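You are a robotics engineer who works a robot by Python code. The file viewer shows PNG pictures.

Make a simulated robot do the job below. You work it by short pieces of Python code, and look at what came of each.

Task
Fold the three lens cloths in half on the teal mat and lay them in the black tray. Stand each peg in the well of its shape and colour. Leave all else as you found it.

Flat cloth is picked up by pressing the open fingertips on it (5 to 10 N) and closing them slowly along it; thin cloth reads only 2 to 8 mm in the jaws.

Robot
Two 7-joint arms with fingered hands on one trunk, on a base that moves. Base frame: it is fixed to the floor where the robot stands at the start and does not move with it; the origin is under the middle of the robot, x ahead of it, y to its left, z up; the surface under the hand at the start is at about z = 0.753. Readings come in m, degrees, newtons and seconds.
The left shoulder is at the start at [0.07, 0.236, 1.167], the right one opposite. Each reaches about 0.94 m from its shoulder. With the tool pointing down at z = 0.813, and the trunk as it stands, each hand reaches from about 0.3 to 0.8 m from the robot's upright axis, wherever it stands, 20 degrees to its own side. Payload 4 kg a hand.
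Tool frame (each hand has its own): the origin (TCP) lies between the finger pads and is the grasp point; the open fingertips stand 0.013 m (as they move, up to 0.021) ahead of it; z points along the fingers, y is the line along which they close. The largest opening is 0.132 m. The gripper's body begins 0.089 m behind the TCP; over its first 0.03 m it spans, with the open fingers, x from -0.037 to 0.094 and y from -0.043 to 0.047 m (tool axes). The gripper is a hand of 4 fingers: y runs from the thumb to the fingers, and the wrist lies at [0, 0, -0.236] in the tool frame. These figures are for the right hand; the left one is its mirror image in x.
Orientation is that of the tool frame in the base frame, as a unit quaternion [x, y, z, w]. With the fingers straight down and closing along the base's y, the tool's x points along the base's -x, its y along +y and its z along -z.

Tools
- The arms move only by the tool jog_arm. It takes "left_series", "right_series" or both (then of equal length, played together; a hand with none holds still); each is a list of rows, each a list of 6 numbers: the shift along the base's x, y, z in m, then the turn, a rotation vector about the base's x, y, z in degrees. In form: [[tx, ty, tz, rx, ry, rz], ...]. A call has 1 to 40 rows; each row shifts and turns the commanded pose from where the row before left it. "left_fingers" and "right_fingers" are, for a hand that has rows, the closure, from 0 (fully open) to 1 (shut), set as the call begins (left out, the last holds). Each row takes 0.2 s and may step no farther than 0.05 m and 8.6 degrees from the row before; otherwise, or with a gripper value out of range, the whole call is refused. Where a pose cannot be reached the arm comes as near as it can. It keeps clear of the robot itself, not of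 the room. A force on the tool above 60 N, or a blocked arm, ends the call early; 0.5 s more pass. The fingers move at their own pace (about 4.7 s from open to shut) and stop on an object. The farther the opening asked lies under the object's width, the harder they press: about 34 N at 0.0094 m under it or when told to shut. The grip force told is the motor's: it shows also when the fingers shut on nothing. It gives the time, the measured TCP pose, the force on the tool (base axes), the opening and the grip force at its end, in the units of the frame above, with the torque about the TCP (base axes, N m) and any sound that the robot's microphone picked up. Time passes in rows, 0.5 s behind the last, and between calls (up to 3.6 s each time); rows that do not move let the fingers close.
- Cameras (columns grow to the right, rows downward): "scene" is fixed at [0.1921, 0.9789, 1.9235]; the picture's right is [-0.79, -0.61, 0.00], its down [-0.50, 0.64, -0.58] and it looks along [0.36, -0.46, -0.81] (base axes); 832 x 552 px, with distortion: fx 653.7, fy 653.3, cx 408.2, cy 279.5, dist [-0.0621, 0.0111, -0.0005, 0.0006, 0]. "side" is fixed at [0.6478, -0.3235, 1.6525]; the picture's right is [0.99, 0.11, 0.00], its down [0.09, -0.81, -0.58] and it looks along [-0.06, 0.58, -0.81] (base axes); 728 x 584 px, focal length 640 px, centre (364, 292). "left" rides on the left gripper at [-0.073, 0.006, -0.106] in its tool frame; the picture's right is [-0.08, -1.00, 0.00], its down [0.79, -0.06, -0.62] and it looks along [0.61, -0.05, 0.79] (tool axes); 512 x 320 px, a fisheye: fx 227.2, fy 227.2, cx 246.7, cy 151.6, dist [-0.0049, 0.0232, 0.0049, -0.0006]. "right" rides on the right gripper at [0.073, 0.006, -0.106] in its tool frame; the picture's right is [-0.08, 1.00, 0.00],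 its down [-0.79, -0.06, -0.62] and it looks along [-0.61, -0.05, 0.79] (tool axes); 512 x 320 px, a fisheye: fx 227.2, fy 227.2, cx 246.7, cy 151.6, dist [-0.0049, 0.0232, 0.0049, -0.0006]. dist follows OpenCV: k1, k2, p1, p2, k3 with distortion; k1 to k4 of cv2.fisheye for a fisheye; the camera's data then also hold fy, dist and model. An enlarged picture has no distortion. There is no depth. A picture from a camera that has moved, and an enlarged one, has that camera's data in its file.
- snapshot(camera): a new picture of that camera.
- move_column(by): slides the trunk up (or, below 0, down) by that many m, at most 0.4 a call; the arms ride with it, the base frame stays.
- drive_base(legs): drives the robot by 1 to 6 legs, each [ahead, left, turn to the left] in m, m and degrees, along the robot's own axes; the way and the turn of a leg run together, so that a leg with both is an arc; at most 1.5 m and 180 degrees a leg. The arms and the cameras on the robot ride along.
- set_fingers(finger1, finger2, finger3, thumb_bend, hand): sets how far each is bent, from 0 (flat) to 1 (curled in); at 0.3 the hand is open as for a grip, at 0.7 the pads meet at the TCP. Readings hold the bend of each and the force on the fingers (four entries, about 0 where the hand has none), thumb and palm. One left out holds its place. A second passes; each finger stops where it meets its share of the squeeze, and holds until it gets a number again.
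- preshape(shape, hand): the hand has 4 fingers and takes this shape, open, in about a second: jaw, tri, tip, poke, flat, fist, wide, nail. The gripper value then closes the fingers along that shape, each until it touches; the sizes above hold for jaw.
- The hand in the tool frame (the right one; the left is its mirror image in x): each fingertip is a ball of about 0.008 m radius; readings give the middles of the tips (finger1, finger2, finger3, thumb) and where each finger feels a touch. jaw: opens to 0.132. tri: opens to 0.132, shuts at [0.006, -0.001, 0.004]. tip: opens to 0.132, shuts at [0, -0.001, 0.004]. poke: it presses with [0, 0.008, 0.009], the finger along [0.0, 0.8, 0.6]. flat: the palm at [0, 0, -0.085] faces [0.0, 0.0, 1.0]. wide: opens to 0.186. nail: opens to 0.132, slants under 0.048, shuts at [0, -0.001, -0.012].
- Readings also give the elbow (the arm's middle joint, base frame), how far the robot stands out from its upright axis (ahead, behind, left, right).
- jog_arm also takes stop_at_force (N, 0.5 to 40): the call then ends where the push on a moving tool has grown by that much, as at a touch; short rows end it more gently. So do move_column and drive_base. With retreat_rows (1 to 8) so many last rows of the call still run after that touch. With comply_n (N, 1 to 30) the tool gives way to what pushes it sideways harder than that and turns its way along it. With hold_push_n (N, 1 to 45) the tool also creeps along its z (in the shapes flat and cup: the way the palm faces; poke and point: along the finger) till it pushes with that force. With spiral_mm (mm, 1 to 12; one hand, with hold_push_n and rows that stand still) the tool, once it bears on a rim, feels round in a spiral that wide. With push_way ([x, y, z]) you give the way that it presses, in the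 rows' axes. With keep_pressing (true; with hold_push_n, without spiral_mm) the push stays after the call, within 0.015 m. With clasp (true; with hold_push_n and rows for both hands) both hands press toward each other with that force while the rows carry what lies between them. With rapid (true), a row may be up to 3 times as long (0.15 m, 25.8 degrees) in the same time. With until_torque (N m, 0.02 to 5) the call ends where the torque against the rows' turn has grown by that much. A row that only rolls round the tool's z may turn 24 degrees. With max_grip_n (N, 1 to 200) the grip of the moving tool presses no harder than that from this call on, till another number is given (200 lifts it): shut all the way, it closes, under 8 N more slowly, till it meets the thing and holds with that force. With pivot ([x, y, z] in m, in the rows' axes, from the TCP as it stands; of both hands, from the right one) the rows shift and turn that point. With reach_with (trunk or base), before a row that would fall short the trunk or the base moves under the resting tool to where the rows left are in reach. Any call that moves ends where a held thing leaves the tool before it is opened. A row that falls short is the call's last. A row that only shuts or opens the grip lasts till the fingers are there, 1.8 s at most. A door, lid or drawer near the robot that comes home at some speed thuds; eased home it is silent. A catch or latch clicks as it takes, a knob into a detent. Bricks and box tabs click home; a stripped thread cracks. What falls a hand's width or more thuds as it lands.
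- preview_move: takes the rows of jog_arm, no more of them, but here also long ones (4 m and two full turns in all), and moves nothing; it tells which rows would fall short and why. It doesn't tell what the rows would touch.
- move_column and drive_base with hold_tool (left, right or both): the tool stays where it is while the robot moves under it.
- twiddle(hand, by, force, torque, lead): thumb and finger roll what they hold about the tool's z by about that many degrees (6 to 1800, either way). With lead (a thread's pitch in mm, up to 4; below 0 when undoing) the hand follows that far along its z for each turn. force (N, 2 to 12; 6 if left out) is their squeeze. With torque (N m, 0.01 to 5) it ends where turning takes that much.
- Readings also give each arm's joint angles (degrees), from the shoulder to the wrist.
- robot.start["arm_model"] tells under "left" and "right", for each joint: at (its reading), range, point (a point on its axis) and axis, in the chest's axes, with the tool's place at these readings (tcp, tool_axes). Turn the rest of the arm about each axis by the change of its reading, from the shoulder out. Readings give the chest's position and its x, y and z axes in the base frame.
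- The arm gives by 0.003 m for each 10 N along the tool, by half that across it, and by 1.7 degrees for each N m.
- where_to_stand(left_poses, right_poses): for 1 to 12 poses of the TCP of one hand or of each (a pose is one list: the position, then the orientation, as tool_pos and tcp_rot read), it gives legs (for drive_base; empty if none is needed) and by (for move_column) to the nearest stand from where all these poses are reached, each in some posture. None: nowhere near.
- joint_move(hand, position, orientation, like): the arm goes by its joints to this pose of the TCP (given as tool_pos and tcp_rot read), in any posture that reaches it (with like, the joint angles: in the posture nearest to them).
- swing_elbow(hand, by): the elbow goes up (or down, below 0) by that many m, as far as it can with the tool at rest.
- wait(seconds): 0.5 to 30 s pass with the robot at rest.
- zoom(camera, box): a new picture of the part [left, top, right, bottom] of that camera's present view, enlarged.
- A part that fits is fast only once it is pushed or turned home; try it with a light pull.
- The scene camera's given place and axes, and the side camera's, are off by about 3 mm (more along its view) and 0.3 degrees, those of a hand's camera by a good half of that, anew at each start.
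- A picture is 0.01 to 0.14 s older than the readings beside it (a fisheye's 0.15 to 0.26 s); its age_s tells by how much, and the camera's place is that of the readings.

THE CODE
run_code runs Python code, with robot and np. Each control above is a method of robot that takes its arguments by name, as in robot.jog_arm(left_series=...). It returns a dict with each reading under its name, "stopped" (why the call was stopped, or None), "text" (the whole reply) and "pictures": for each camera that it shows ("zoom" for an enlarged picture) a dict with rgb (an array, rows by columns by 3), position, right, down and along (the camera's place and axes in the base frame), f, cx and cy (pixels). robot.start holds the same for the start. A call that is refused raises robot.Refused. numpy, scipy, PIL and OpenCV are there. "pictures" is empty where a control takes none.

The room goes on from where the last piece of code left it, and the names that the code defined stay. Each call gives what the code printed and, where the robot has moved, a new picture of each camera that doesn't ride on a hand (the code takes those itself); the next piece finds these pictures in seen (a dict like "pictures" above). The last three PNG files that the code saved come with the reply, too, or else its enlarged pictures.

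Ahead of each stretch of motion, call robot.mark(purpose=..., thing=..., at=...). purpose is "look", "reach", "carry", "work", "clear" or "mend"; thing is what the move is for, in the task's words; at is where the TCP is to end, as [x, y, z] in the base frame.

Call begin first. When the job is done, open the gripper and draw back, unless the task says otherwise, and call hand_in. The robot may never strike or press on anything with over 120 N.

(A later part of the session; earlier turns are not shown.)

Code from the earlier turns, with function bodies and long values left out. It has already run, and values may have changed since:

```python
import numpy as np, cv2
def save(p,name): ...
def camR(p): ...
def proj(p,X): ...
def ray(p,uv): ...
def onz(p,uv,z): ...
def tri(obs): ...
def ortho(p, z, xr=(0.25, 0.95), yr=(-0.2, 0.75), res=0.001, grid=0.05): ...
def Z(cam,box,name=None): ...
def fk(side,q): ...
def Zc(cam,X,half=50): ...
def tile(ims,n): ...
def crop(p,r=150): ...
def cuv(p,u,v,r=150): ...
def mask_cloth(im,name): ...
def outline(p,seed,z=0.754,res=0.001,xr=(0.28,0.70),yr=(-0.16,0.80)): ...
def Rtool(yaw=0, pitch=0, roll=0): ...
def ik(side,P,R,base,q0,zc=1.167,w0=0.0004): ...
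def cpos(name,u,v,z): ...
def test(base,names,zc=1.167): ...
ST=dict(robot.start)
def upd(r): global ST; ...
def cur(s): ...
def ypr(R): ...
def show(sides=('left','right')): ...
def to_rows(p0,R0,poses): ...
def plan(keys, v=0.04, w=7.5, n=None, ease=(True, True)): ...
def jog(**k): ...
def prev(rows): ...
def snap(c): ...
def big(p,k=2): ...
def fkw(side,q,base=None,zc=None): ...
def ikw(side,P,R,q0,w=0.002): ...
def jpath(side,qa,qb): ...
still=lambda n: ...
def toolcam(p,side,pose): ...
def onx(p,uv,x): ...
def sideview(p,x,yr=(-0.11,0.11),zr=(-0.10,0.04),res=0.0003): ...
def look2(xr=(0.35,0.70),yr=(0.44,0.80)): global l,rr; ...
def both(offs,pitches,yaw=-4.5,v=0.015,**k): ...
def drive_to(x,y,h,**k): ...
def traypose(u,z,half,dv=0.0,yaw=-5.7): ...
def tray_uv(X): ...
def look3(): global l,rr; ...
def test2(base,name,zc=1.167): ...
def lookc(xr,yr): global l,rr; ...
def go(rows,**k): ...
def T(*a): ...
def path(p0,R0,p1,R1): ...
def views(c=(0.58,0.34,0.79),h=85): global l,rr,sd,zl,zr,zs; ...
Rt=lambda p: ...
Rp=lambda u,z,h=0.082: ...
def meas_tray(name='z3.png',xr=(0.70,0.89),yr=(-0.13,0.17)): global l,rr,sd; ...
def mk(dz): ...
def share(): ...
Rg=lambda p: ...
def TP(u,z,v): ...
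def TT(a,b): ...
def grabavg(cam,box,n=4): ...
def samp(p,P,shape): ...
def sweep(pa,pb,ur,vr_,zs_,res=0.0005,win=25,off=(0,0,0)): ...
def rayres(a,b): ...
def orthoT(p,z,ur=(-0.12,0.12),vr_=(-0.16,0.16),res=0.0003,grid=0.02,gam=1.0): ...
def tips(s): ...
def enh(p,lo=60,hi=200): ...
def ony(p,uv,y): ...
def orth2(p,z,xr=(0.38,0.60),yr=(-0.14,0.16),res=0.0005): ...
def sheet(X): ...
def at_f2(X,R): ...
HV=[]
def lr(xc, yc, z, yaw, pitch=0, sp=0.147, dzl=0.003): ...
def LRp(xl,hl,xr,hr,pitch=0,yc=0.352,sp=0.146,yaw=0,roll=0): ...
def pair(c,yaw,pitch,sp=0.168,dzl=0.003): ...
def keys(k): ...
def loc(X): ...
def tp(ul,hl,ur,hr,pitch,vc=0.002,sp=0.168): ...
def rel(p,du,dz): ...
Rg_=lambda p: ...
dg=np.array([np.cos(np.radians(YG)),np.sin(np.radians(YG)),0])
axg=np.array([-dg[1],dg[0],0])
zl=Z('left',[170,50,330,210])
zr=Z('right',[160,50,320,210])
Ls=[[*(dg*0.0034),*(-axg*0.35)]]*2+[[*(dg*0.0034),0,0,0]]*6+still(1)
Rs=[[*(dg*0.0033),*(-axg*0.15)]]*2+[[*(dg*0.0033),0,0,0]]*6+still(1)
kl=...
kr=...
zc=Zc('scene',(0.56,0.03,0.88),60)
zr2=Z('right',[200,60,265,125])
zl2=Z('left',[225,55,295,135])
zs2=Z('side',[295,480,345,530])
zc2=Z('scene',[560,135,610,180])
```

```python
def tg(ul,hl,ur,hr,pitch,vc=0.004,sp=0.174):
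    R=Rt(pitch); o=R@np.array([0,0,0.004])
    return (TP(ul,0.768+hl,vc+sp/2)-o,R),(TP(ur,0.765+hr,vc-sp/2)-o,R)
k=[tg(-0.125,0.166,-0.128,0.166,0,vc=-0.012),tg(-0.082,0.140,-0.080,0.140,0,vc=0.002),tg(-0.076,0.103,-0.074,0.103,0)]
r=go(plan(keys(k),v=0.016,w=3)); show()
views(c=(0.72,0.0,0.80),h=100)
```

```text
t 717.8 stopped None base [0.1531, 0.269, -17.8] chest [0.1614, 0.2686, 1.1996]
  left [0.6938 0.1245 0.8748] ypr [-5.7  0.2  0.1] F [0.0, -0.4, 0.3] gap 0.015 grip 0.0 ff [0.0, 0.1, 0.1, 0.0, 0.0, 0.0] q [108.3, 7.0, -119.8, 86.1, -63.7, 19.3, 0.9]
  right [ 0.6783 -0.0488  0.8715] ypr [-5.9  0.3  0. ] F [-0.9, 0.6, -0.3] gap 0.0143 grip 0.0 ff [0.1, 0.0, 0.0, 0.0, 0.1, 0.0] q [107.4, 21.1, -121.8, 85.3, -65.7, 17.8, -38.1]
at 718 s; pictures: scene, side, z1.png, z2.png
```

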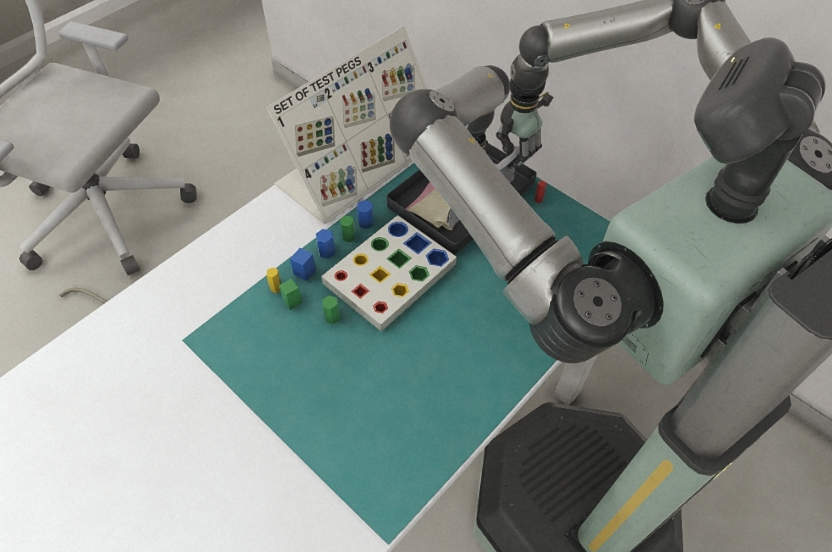

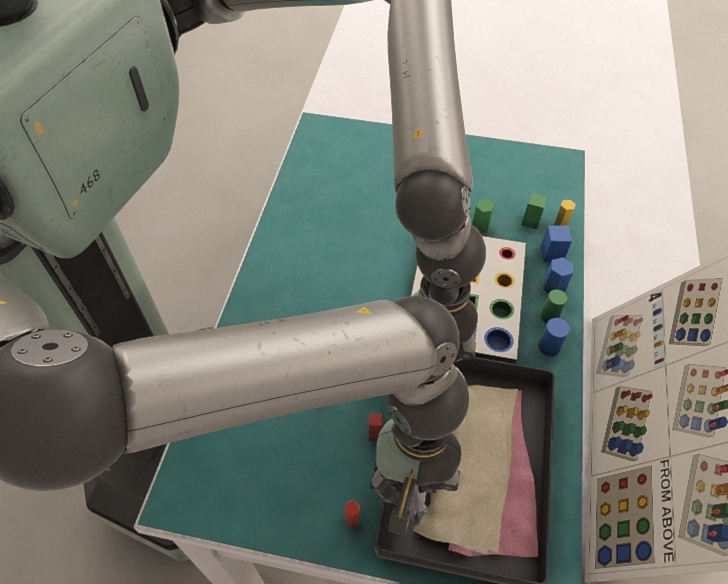

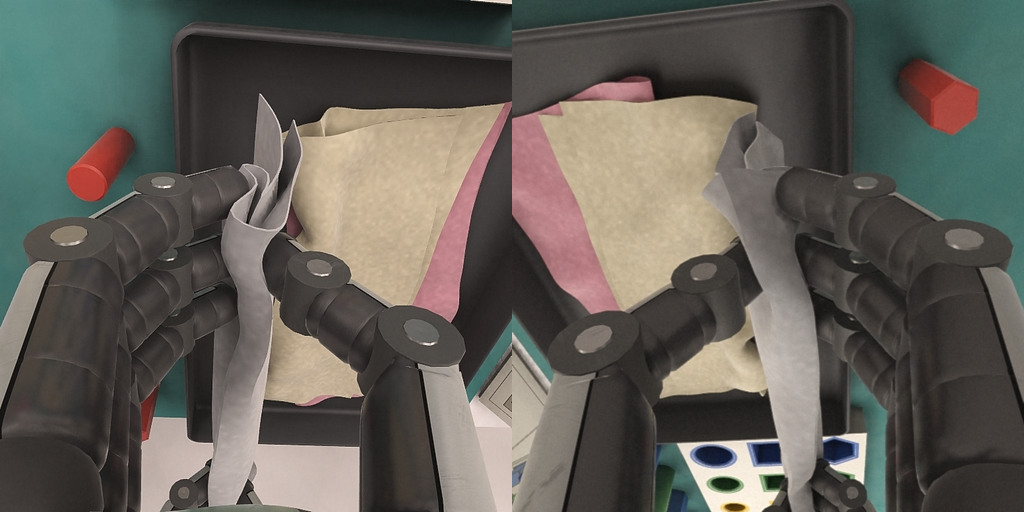

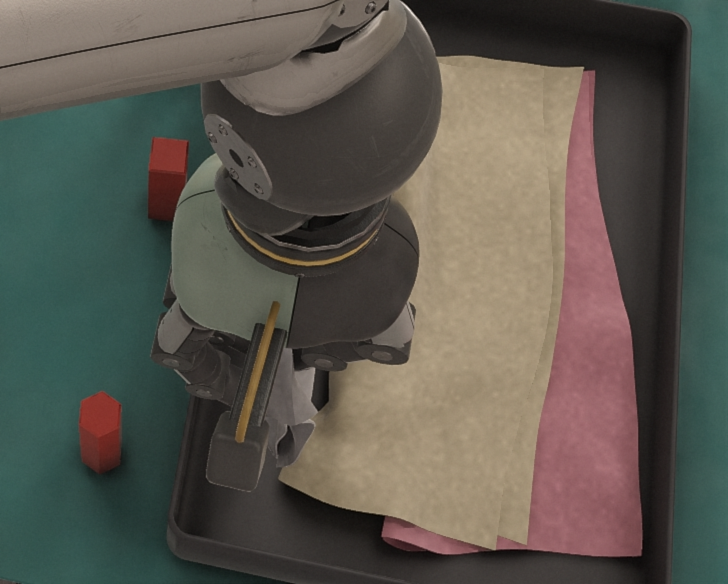

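```python
k=[tg(-0.058,0.088,-0.056,0.088,0),tg(-0.035,0.066,-0.033,0.066,0),tg(-0.008,0.043,-0.007,0.043,0)]
r=go(plan(keys(k),v=0.008,w=3)); show()
views(c=(0.74,0.0,0.79),h=100)
```

```text
t 721.7 stopped None base [0.1531, 0.269, -17.8] chest [0.1619, 0.2686, 1.1996]
  left [0.7611 0.1173 0.8149] ypr [-5.5 -0.2 -0.3] F [-0.3, -0.5, 0.4] gap 0.015 grip 0.0 ff [0.1, 0.0, 0.0, 0.1, 0.1, 0.0] q [100.0, 1.1, -126.6, 65.1, -59.6, 23.9, -10.6]
  right [ 0.7441 -0.0558  0.8125] ypr [-5.9 -0.1 -0.2] F [-0.8, 1.1, -0.5] gap 0.0143 grip 0.0 ff [0.0, 0.0, 0.0, 0.1, 0.0, 0.1] q [98.2, 9.0, -127.0, 59.7, -62.1, 24.1, -47.6]
at 722 s; pictures: scene, side, z1.png, z2.png
```

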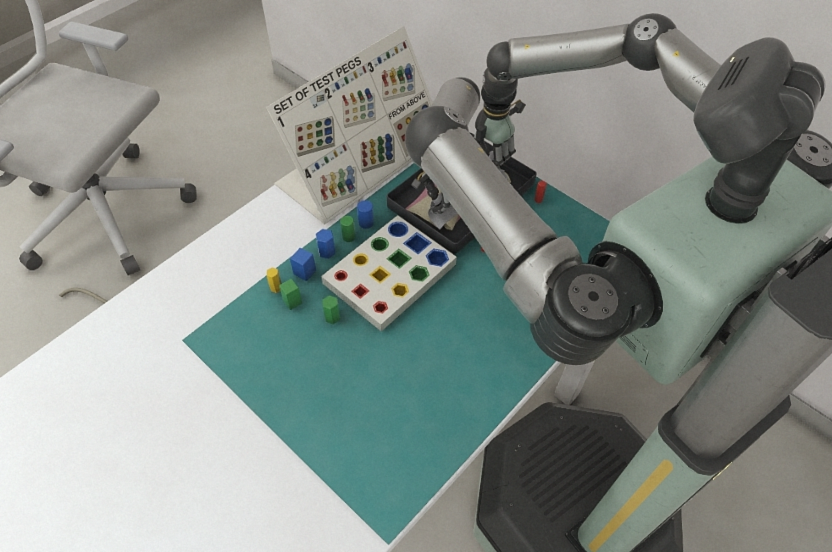

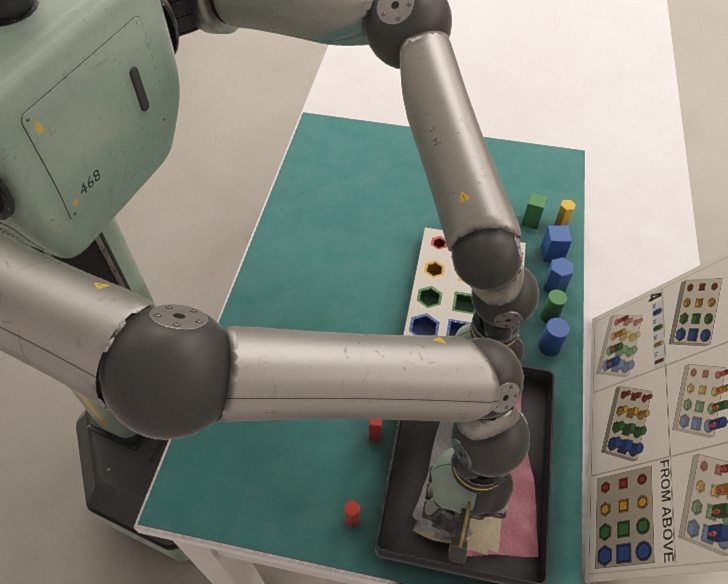

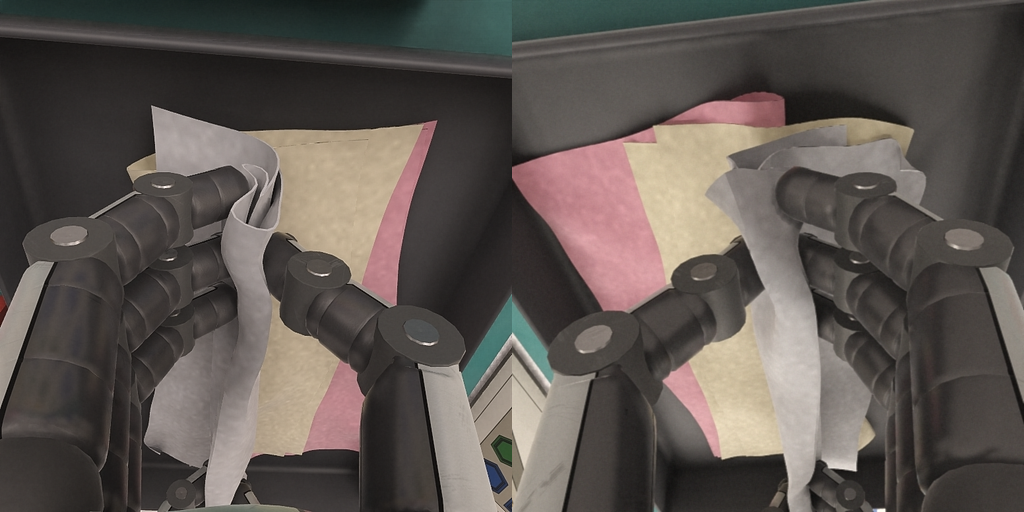

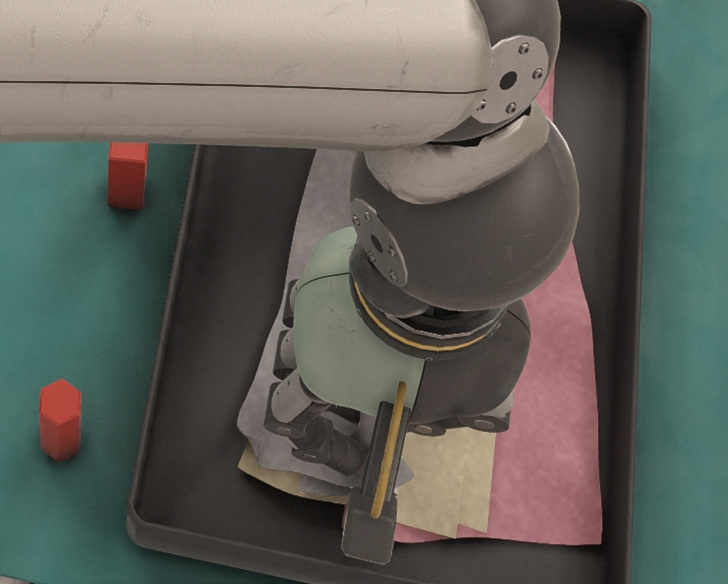

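```python
zr2=Z('right',[205,55,325,135]); save(big(zr2,2),'z1.png')
zl2=Z('left',[180,50,280,140]); save(big(zl2,2),'z2.png')
zc=Zc('scene',(0.73,0.13,0.785),30); save(zc,'z3.png')
for q in ((335,126),(385,138),(412,172),(215,155),(290,145)):
    print(q,[np.round(tray_uv(onz(zr,q,z)[0]),3) for z in (0.77,0.78,0.79)])
print([np.round(tray_uv(onz(zl,(152,106),z)[0]),3) for z in (0.77,0.78,0.79)])
```

```text
(335, 126) [array([-0.032, -0.113]), array([-0.031, -0.116]), array([-0.03 , -0.119])]
(385, 138) [array([-0.051, -0.107]), array([-0.049, -0.111]), array([-0.046, -0.114])]
(412, 172) [array([-0.064, -0.093]), array([-0.06 , -0.097]), array([-0.057, -0.101])]
(215, 155) [array([ 0.014, -0.106]), array([ 0.012, -0.109]), array([ 0.01 , -0.113])]
(290, 145) [array([-0.015, -0.108]), array([-0.015, -0.111]), array([-0.015, -0.114])]
[array([-0.046,  0.126]), array([-0.043,  0.129]), array([-0.041,  0.131])]
at 722 s; pictures: z1.png, z2.png, z3.png
```

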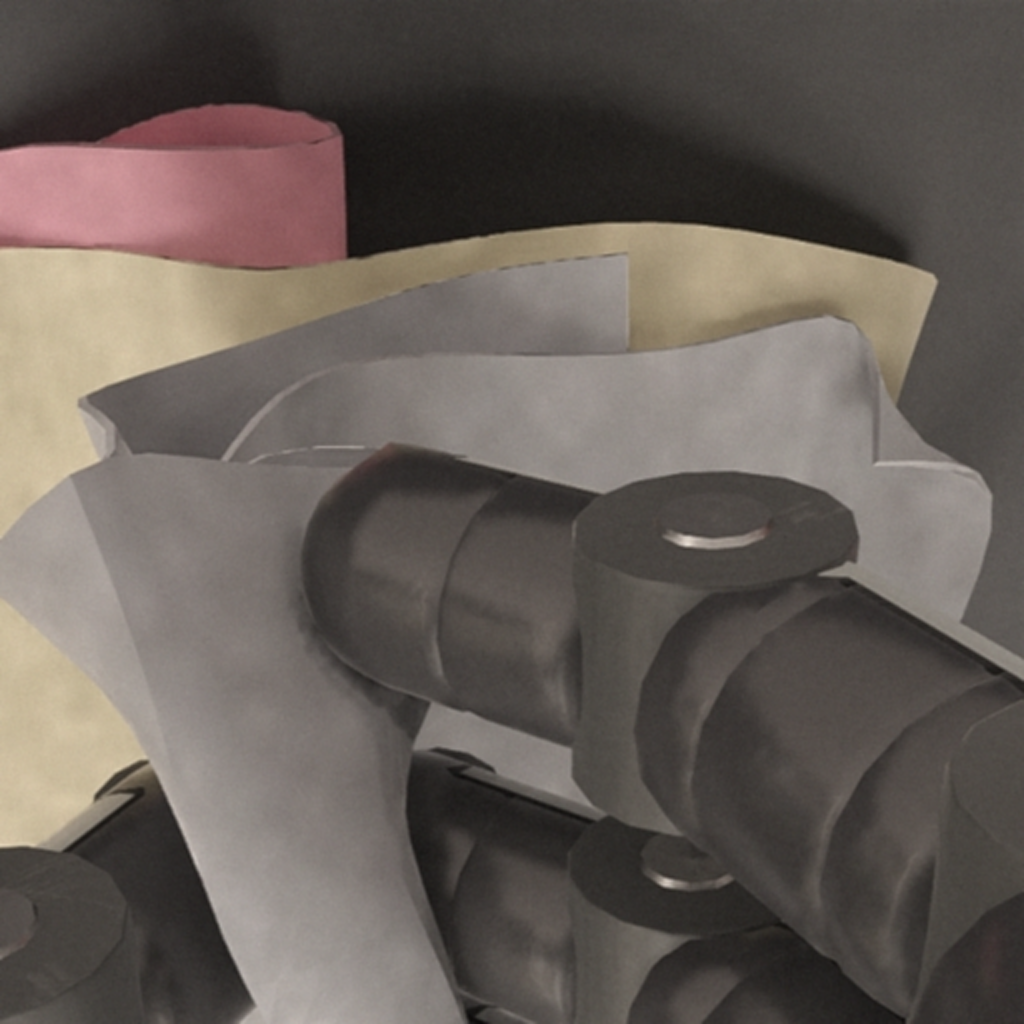

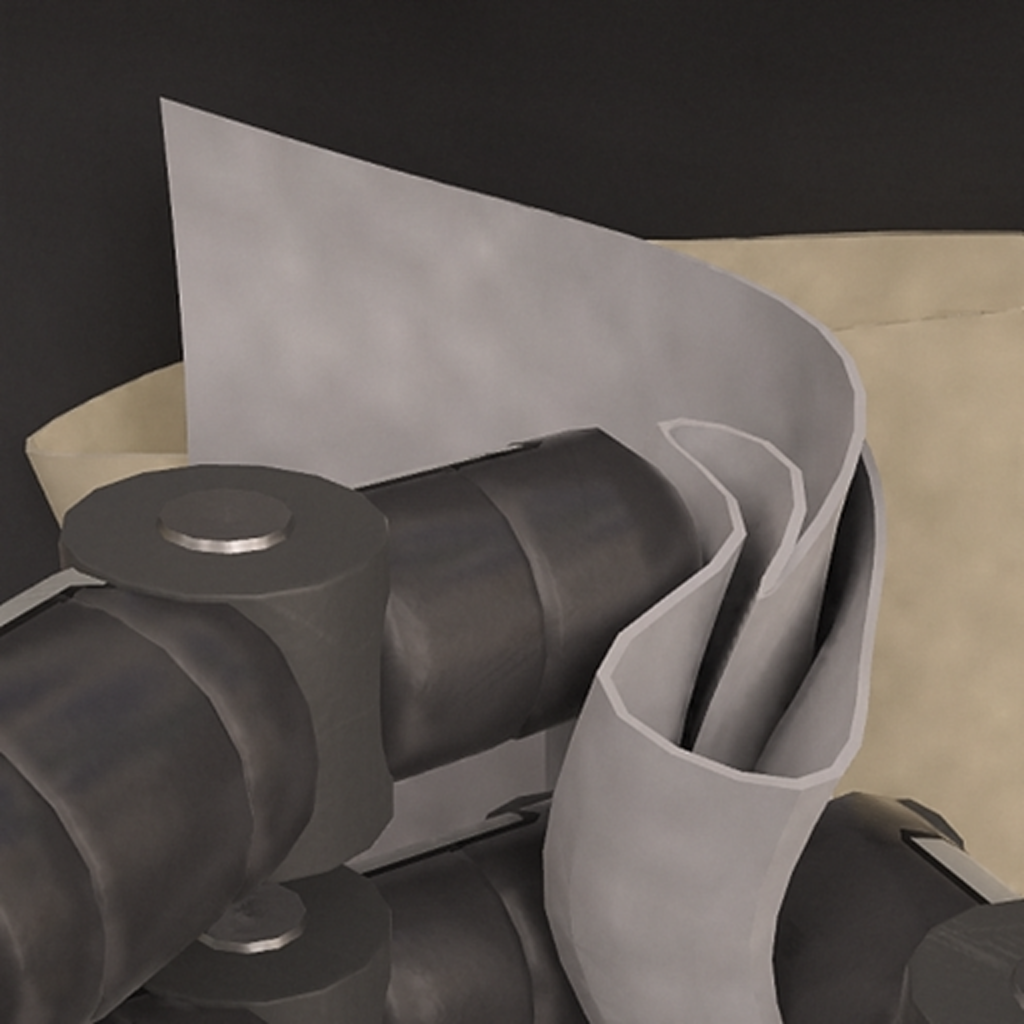

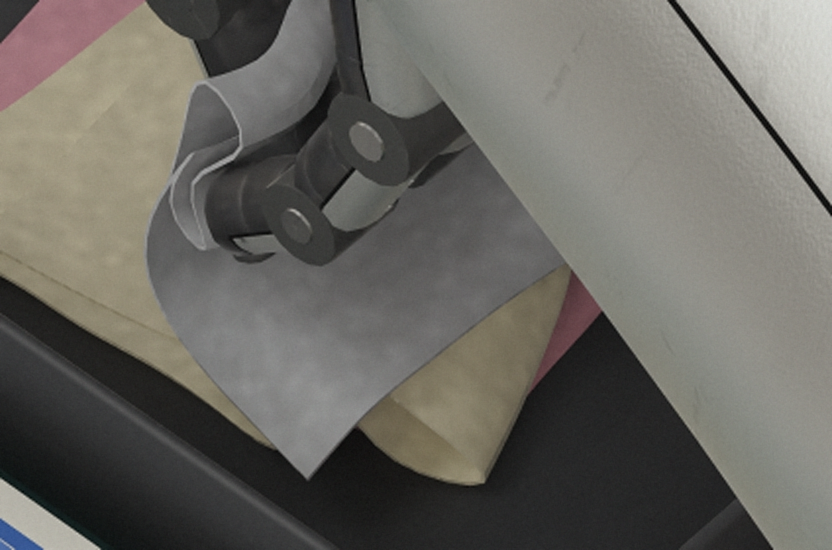

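```python
robot.mark(purpose='mend',thing='grey lens cloth',at=tg(0.015,0.016,0.015,0.016,0)[1][0].tolist())
k=[tg(-0.038,0.078,-0.037,0.078,0),tg(-0.064,0.110,-0.062,0.110,0),tg(-0.084,0.104,-0.080,0.104,0),tg(-0.083,0.084,-0.079,0.084,0),tg(-0.071,0.066,-0.068,0.067,0),tg(-0.050,0.052,-0.048,0.053,0),tg(-0.024,0.038,-0.023,0.038,0)]
r=go(plan(keys(k),v=0.009,w=3)); show()
views(c=(0.73,0.0,0.79),h=100)
zc=Zc('scene',(0.72,0.13,0.785),30); save(zc,'z3.png')
```

```text
t 727.2 stopped None base [0.1531, 0.269, -17.8] chest [0.1618, 0.2686, 1.1998]
  left [0.745  0.1191 0.8107] ypr [-5.6  0.1  0.1] F [-0.2, -0.5, 0.2] gap 0.015 grip 0.1 ff [0.1, 0.1, 0.0, 0.0, 0.0, 0.0] q [100.2, 2.2, -125.6, 69.5, -59.6, 21.0, -8.0]
  right [ 0.7289 -0.0547  0.8069] ypr [-5.3 -0.   0.2] F [-1.0, 0.7, -0.6] gap 0.0143 grip 0.0 ff [0.0, 0.1, 0.0, 0.1, 0.0, 0.0] q [98.4, 12.1, -125.6, 65.4, -61.5, 20.9, -46.2]
at 727 s; pictures: scene, side, z1.png, z2.png, z3.png
```

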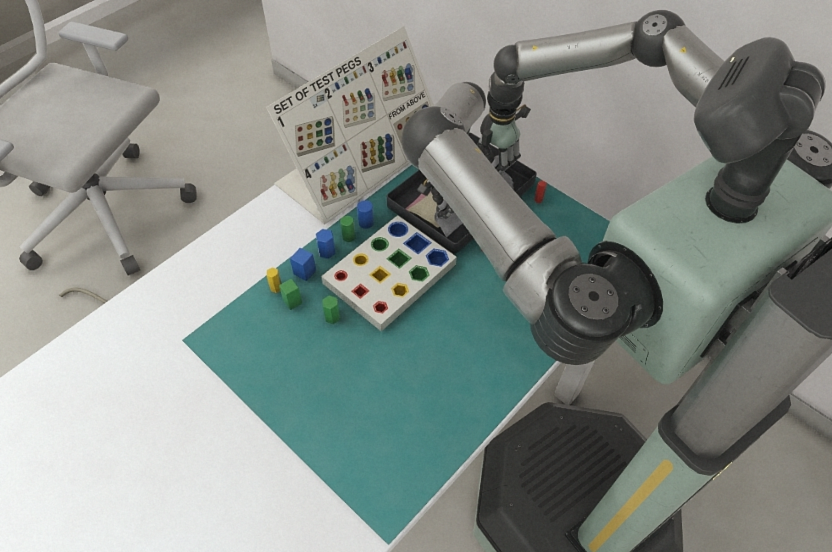

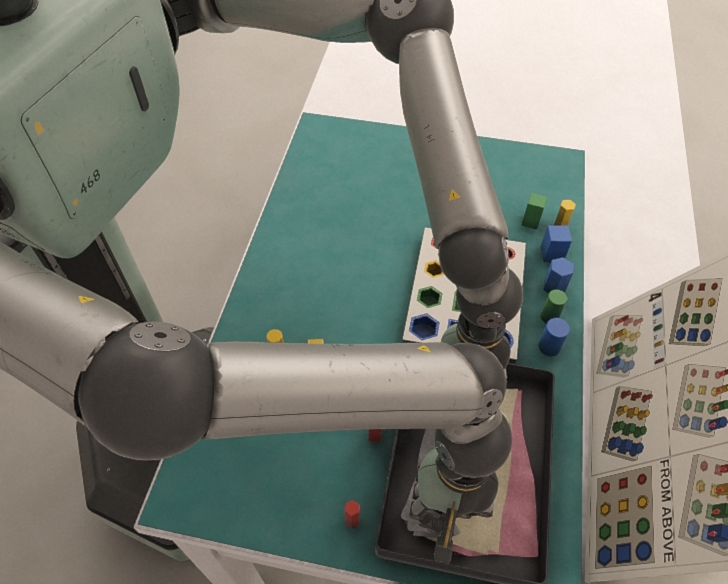

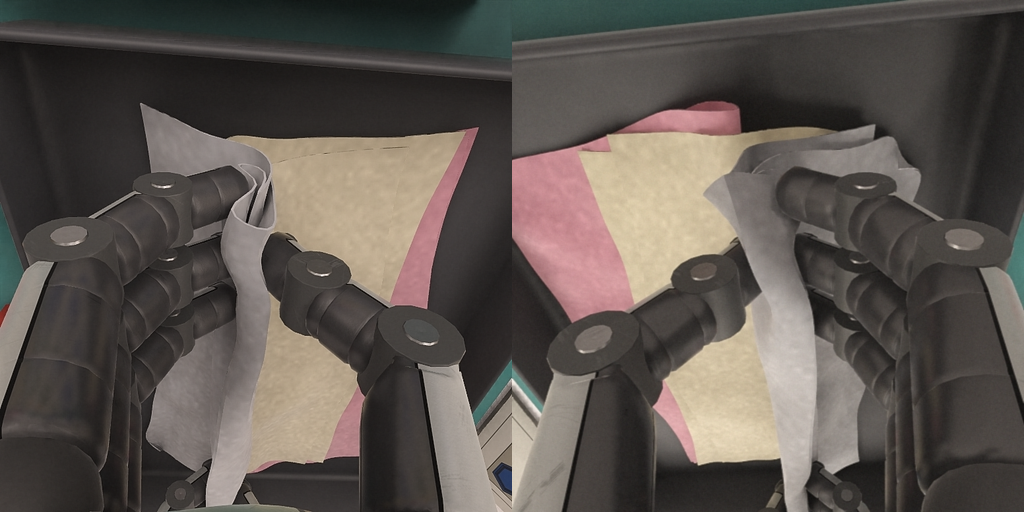

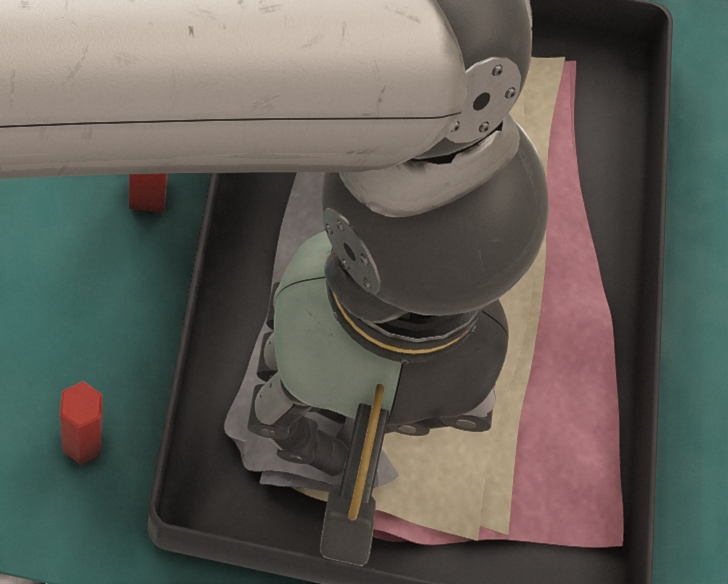

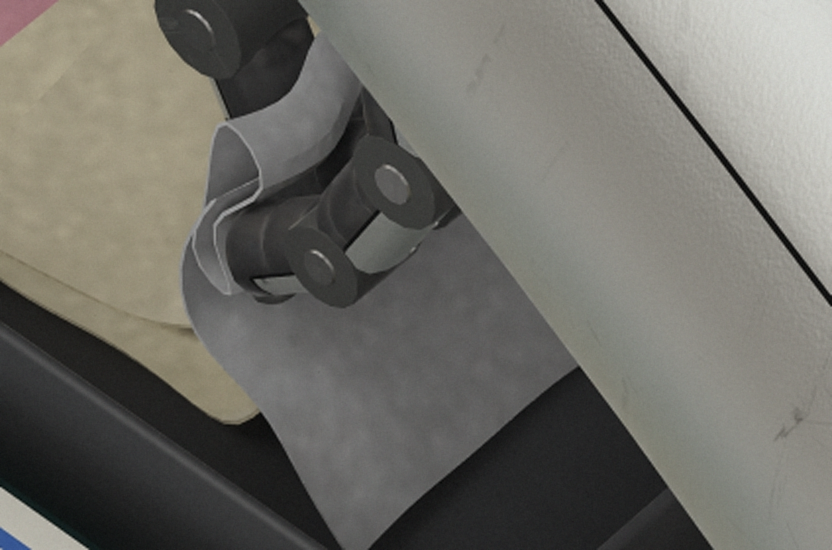

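```python
robot.mark(purpose='carry',thing='grey lens cloth',at=tg(0.015,0.016,0.015,0.016,0)[1][0].tolist())
k=[tg(-0.002,0.026,-0.001,0.026,0),tg(0.016,0.017,0.017,0.017,0)]
r=go(plan(keys(k),v=0.007,w=3)); show()
views(c=(0.75,0.0,0.79),h=100)
zc=Zc('scene',(0.74,0.13,0.785),35); save(zc,'z3.png')
```

```text
t 729.5 stopped None base [0.1531, 0.269, -17.8] chest [0.1619, 0.2686, 1.2001]
  left [0.7853 0.1146 0.7887] ypr [-6.  -0.1  0.1] F [-0.2, -0.5, 0.4] gap 0.015 grip 0.0 ff [0.0, 0.1, 0.1, 0.2, 0.0, 0.1] q [93.5, -2.1, -125.1, 51.9, -62.9, 23.7, -19.7]
  right [ 0.769  -0.0577  0.7865] ypr [-5.7 -0.   0.2] F [-1.0, 0.4, -0.4] gap 0.0143 grip 0.1 ff [0.0, 0.1, 0.1, 0.0, 0.0, 0.1] q [92.2, 3.0, -128.1, 44.5, -62.5, 27.7, -54.2]
at 729 s; pictures: scene, side, z1.png, z2.png, z3.png
```

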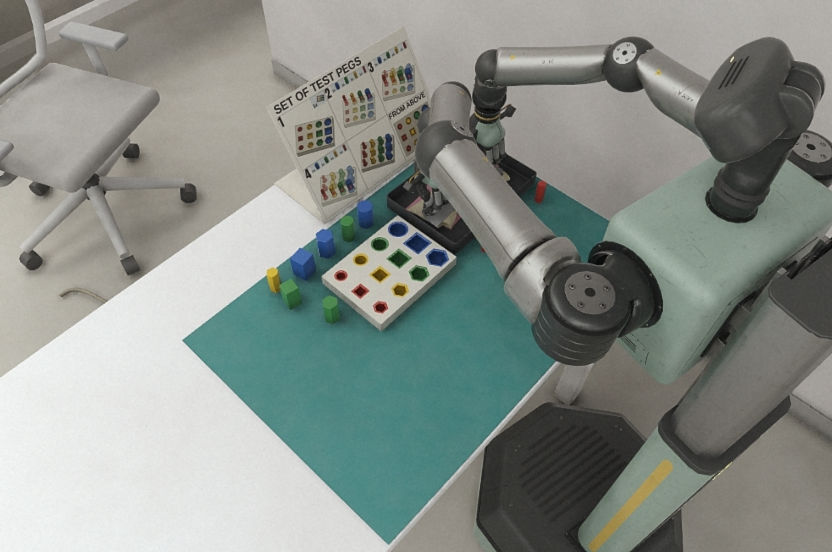

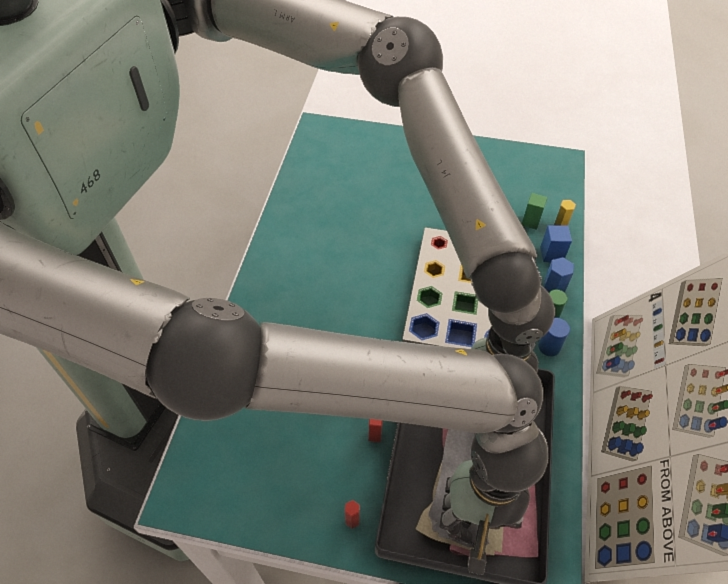

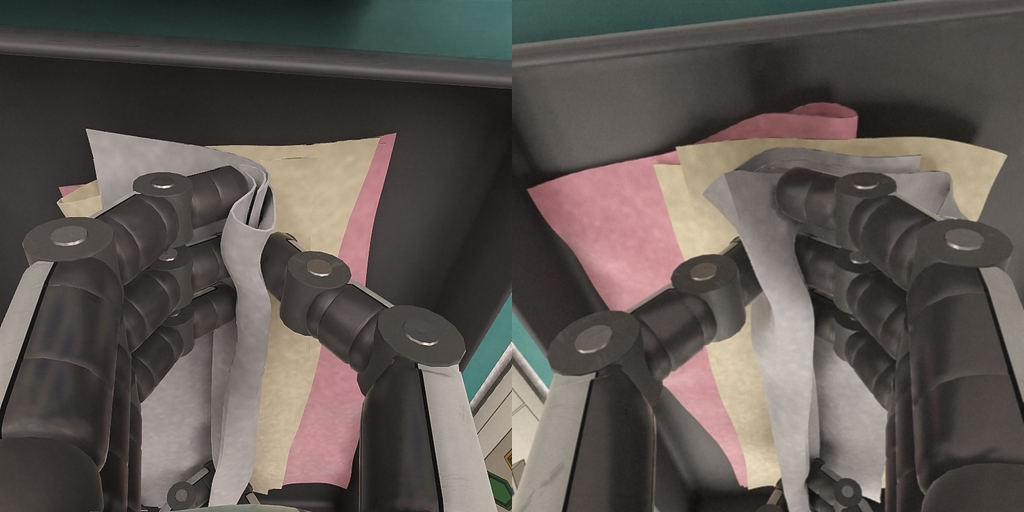

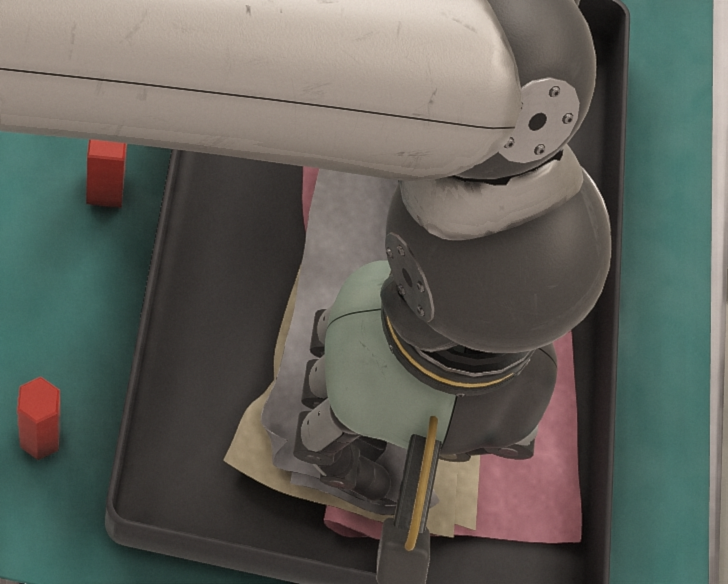

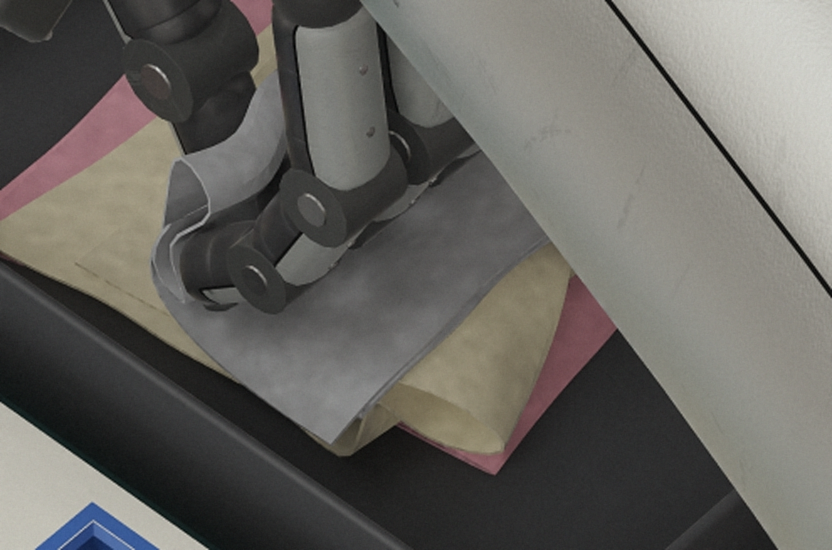

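```python
pl,_=cur('left'); pr,_=cur('right')
steps=[(0.011,0.005,4),(0.028,0.014,10),(0.044,0.024,15)]
rows=plan({'left':[(rel(pl,a,b),Rt(c)) for a,b,c in steps],'right':[(rel(pr,a,b),Rt(c)) for a,b,c in steps]},v=0.007,w=2.5)
for s in rows: rows[s]=still(4)+[list(x) for x in rows[s]]
robot.mark(purpose='clear',thing='grey lens cloth',at=rel(pr,0.044,0.024).tolist())
r=go(rows,left_fingers=0.70,right_fingers=0.70); show()
views(c=(0.78,0.0,0.79),h=100)
zc=Zc('scene',(0.78,0.13,0.785),35); save(zc,'z3.png')
```

```text
t 733.6 stopped None base [0.1531, 0.269, -17.8] chest [0.1619, 0.2686, 1.2001]
  left [0.8292 0.1106 0.8128] ypr [-5.6 15.1  0.3] F [-0.3, 0.3, 0.1] gap 0.0388 grip 0.0 ff [0.1, 0.1, 0.0, 0.0, 0.1, 0.1] q [97.1, 1.5, -124.0, 62.0, -58.8, 6.7, -13.2]
  right [ 0.8121 -0.063   0.8103] ypr [-6.  14.5 -0.1] F [-0.8, 0.2, -0.4] gap 0.0392 grip 0.0 ff [0.1, 0.0, 0.0, 0.1, 0.0, 0.0] q [95.1, 11.1, -122.1, 58.3, -53.7, 10.5, -48.4]
at 734 s; pictures: scene, side, z1.png, z2.png, z3.png
```

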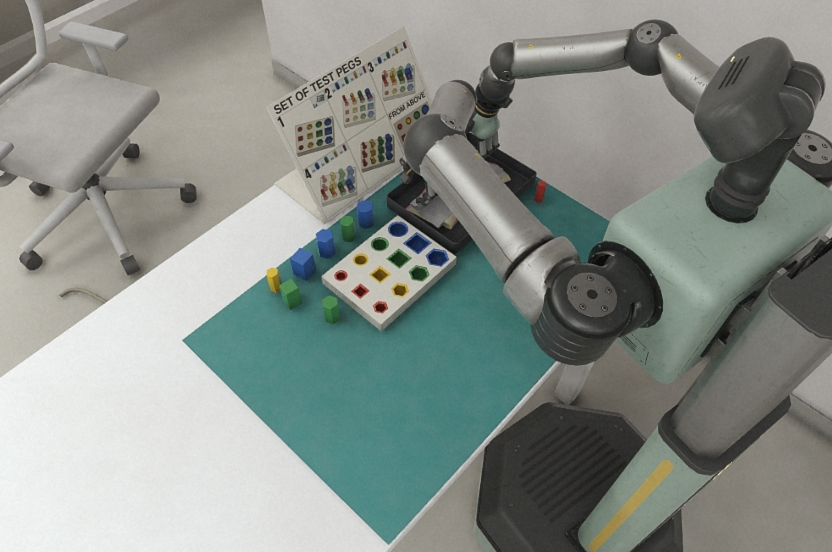

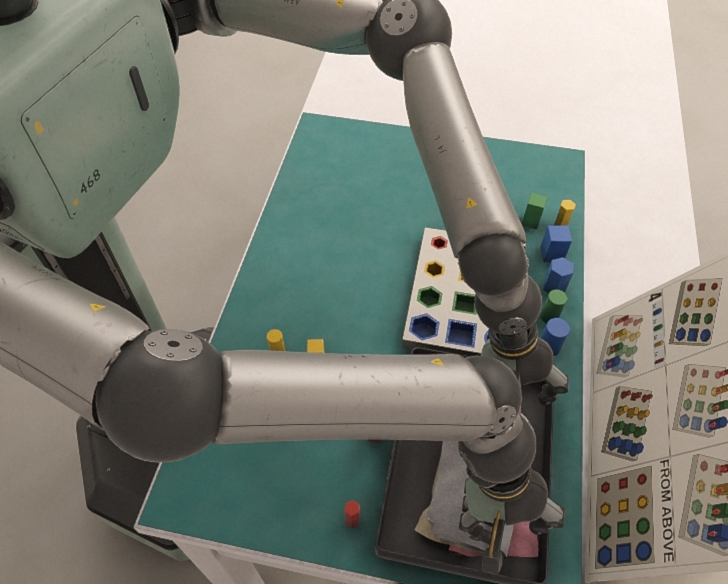

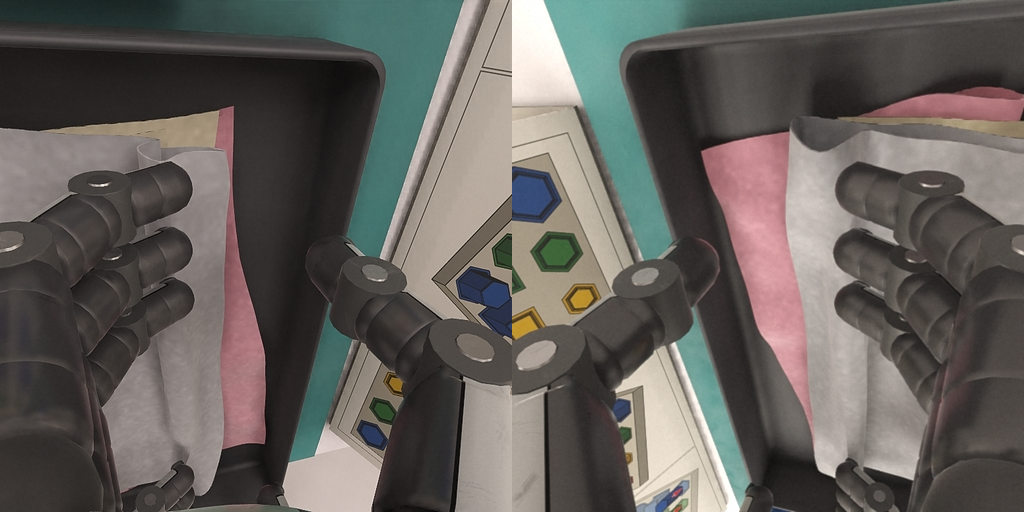

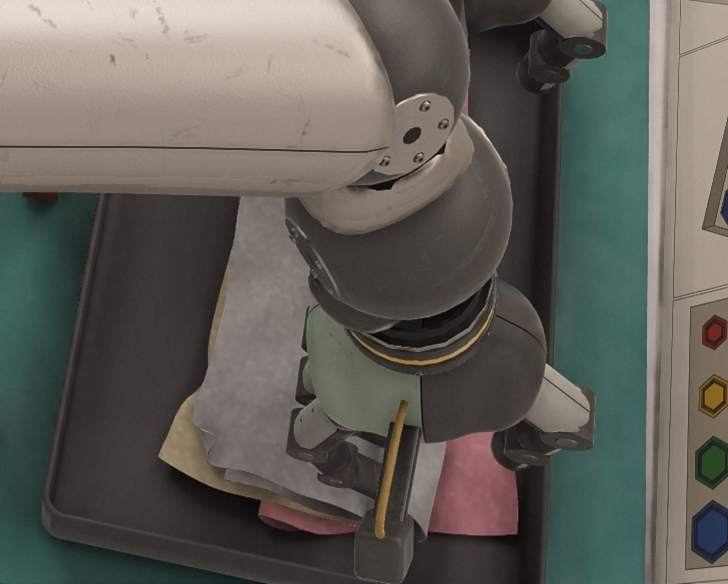

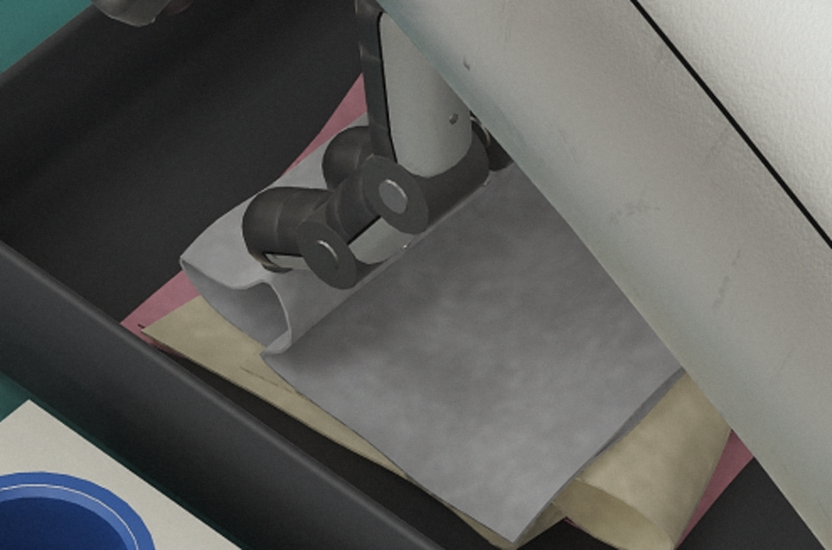

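```python
zl2=Z('left',[175,60,255,120]); zr2=Z('right',[235,55,315,115]); save(tile([zl2['rgb'],zr2['rgb']],2),'z1.png')
zl3=Z('left',[165,190,245,260]); zr3=Z('right',[245,190,325,260]); save(tile([zl3['rgb'],zr3['rgb']],2),'z2.png')
X=T((zl,(226,150)),(zr,(309,470))); print(tray_uv(X))
X=T((zr,(279,124)),(zl,(207,493))); print(tray_uv(X))
print([np.round(np.r_[tray_uv(t),t[2]],4).tolist() for t in tips('left')])
print([np.round(np.r_[tray_uv(t),t[2]],4).tolist() for t in tips('right')])
```

```text
[0.8311 0.1367 0.7801] [0.0004 0.0004]
[0.0598 0.1172]
[ 0.8052 -0.1017  0.7919] [0.0035 0.0035]
[ 0.0577 -0.1226]
[[0.0344, 0.1137, 0.8007], [0.0345, 0.091, 0.8009], [0.0343, 0.0678, 0.7997], [0.0896, 0.0914, 0.8163]]
[[0.035, -0.1059, 0.7992], [0.0356, -0.0833, 0.7986], [0.0347, -0.06, 0.7983], [0.0899, -0.084, 0.8141]]
at 734 s; pictures: z1.png, z2.png
```

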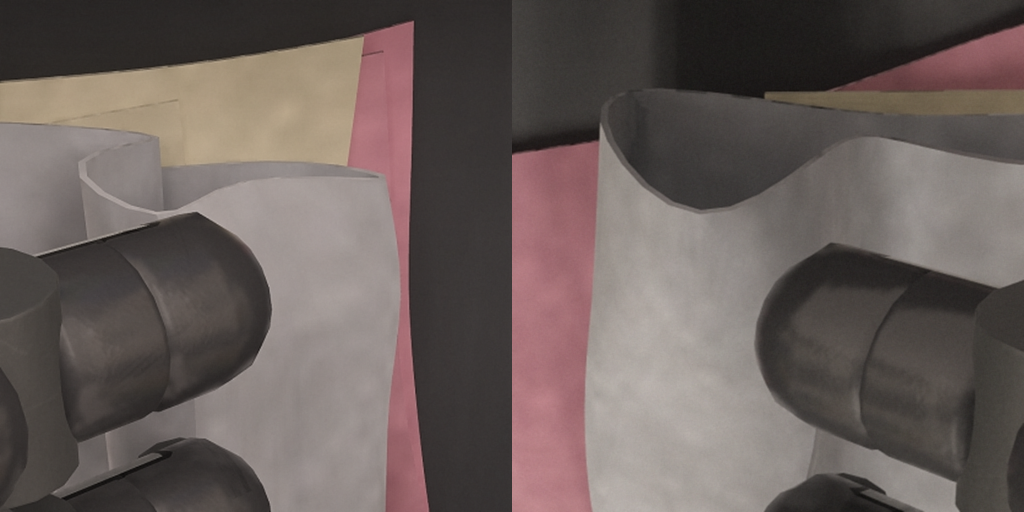

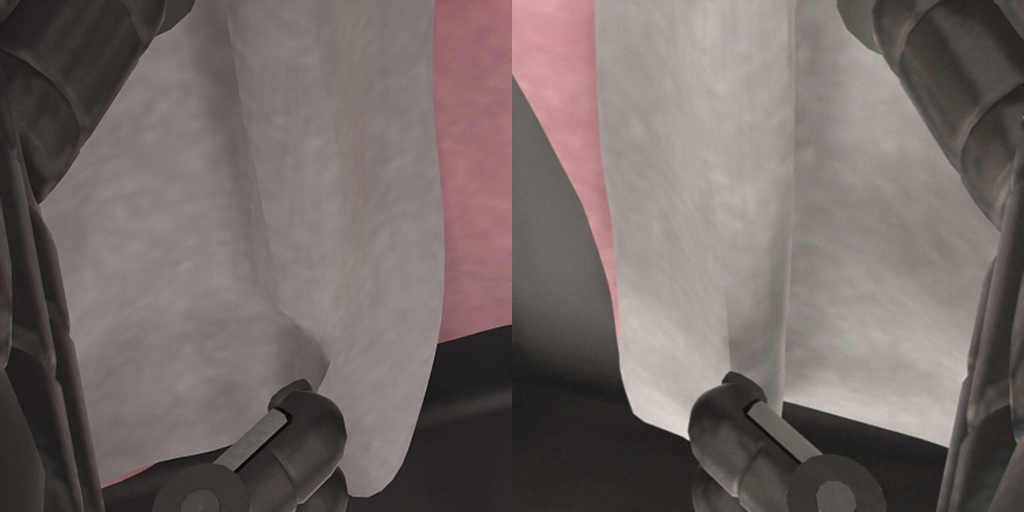

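```python
def ft(u,z,v,p): R=Rt(p); return (TP(u,z,v)-R@np.array([0,0.011,0.005]),R)
robot.mark(purpose='work',thing='grey lens cloth',at=ft(0.052,0.771,-0.084,18)[0].tolist())
A_={'left':[ft(0.033,0.804,0.088,17)],'right':[ft(0.036,0.803,-0.084,17)]}
r=go(plan(A_,n=6),left_fingers=0.93,right_fingers=0.93); show()
kl=[ft(0.037,0.791,0.088,18),ft(0.046,0.781,0.088,18),ft(0.053,0.7755,0.088,18)]
kr=[ft(0.040,0.789,-0.084,18),ft(0.047,0.778,-0.084,18),ft(0.052,0.772,-0.084,18)]
r=go(plan({'left':kl,'right':kr},v=0.005),stop_at_force=3); show()
views(c=(0.78,0.0,0.79),h=100)
zc=Zc('scene',(0.78,0.13,0.785),35); save(zc,'z3.png')
```

```text
t 735.2 stopped None base [0.1531, 0.269, -17.8] chest [0.1617, 0.2685, 1.2001]
  left [0.8107 0.1098 0.8115] ypr [-5.5 16.9 -0.2] F [0.0, 0.1, 0.3] gap 0.0095 grip 0.1 ff [0.0, 0.1, 0.0, 0.0, 0.0, 0.0] q [97.8, 3.3, -122.8, 69.3, -58.8, 1.4, -9.1]
  right [ 0.7969 -0.062   0.8106] ypr [-5.6 17.2 -0. ] F [-0.8, -0.1, -0.3] gap 0.0095 grip 0.0 ff [0.0, 0.1, 0.0, 0.1, 0.0, 0.0] q [96.1, 16.2, -120.9, 68.2, -51.8, 3.8, -45.7]
t 737.6 stopped None base [0.1531, 0.269, -17.8] chest [0.1618, 0.2685, 1.2001]
  left [0.8305 0.107  0.7836] ypr [-6.  17.8  0.2] F [-0.1, 0.2, 0.3] gap 0.0095 grip 0.1 ff [0.0, 0.0, 0.0, 0.0, 0.0, 0.1] q [94.0, 0.8, -125.0, 61.7, -56.1, 1.8, -12.8]
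  right [ 0.8115 -0.0633  0.7806] ypr [-5.6 17.8 -0. ] F [-0.9, 0.1, 0.0] gap 0.0095 grip 0.0 ff [0.1, 0.1, 0.0, 0.1, 0.0, 0.0] q [92.2, 13.3, -121.9, 61.4, -48.9, 4.4, -48.0]
at 738 s; pictures: scene, side, z1.png, z2.png, z3.png
```

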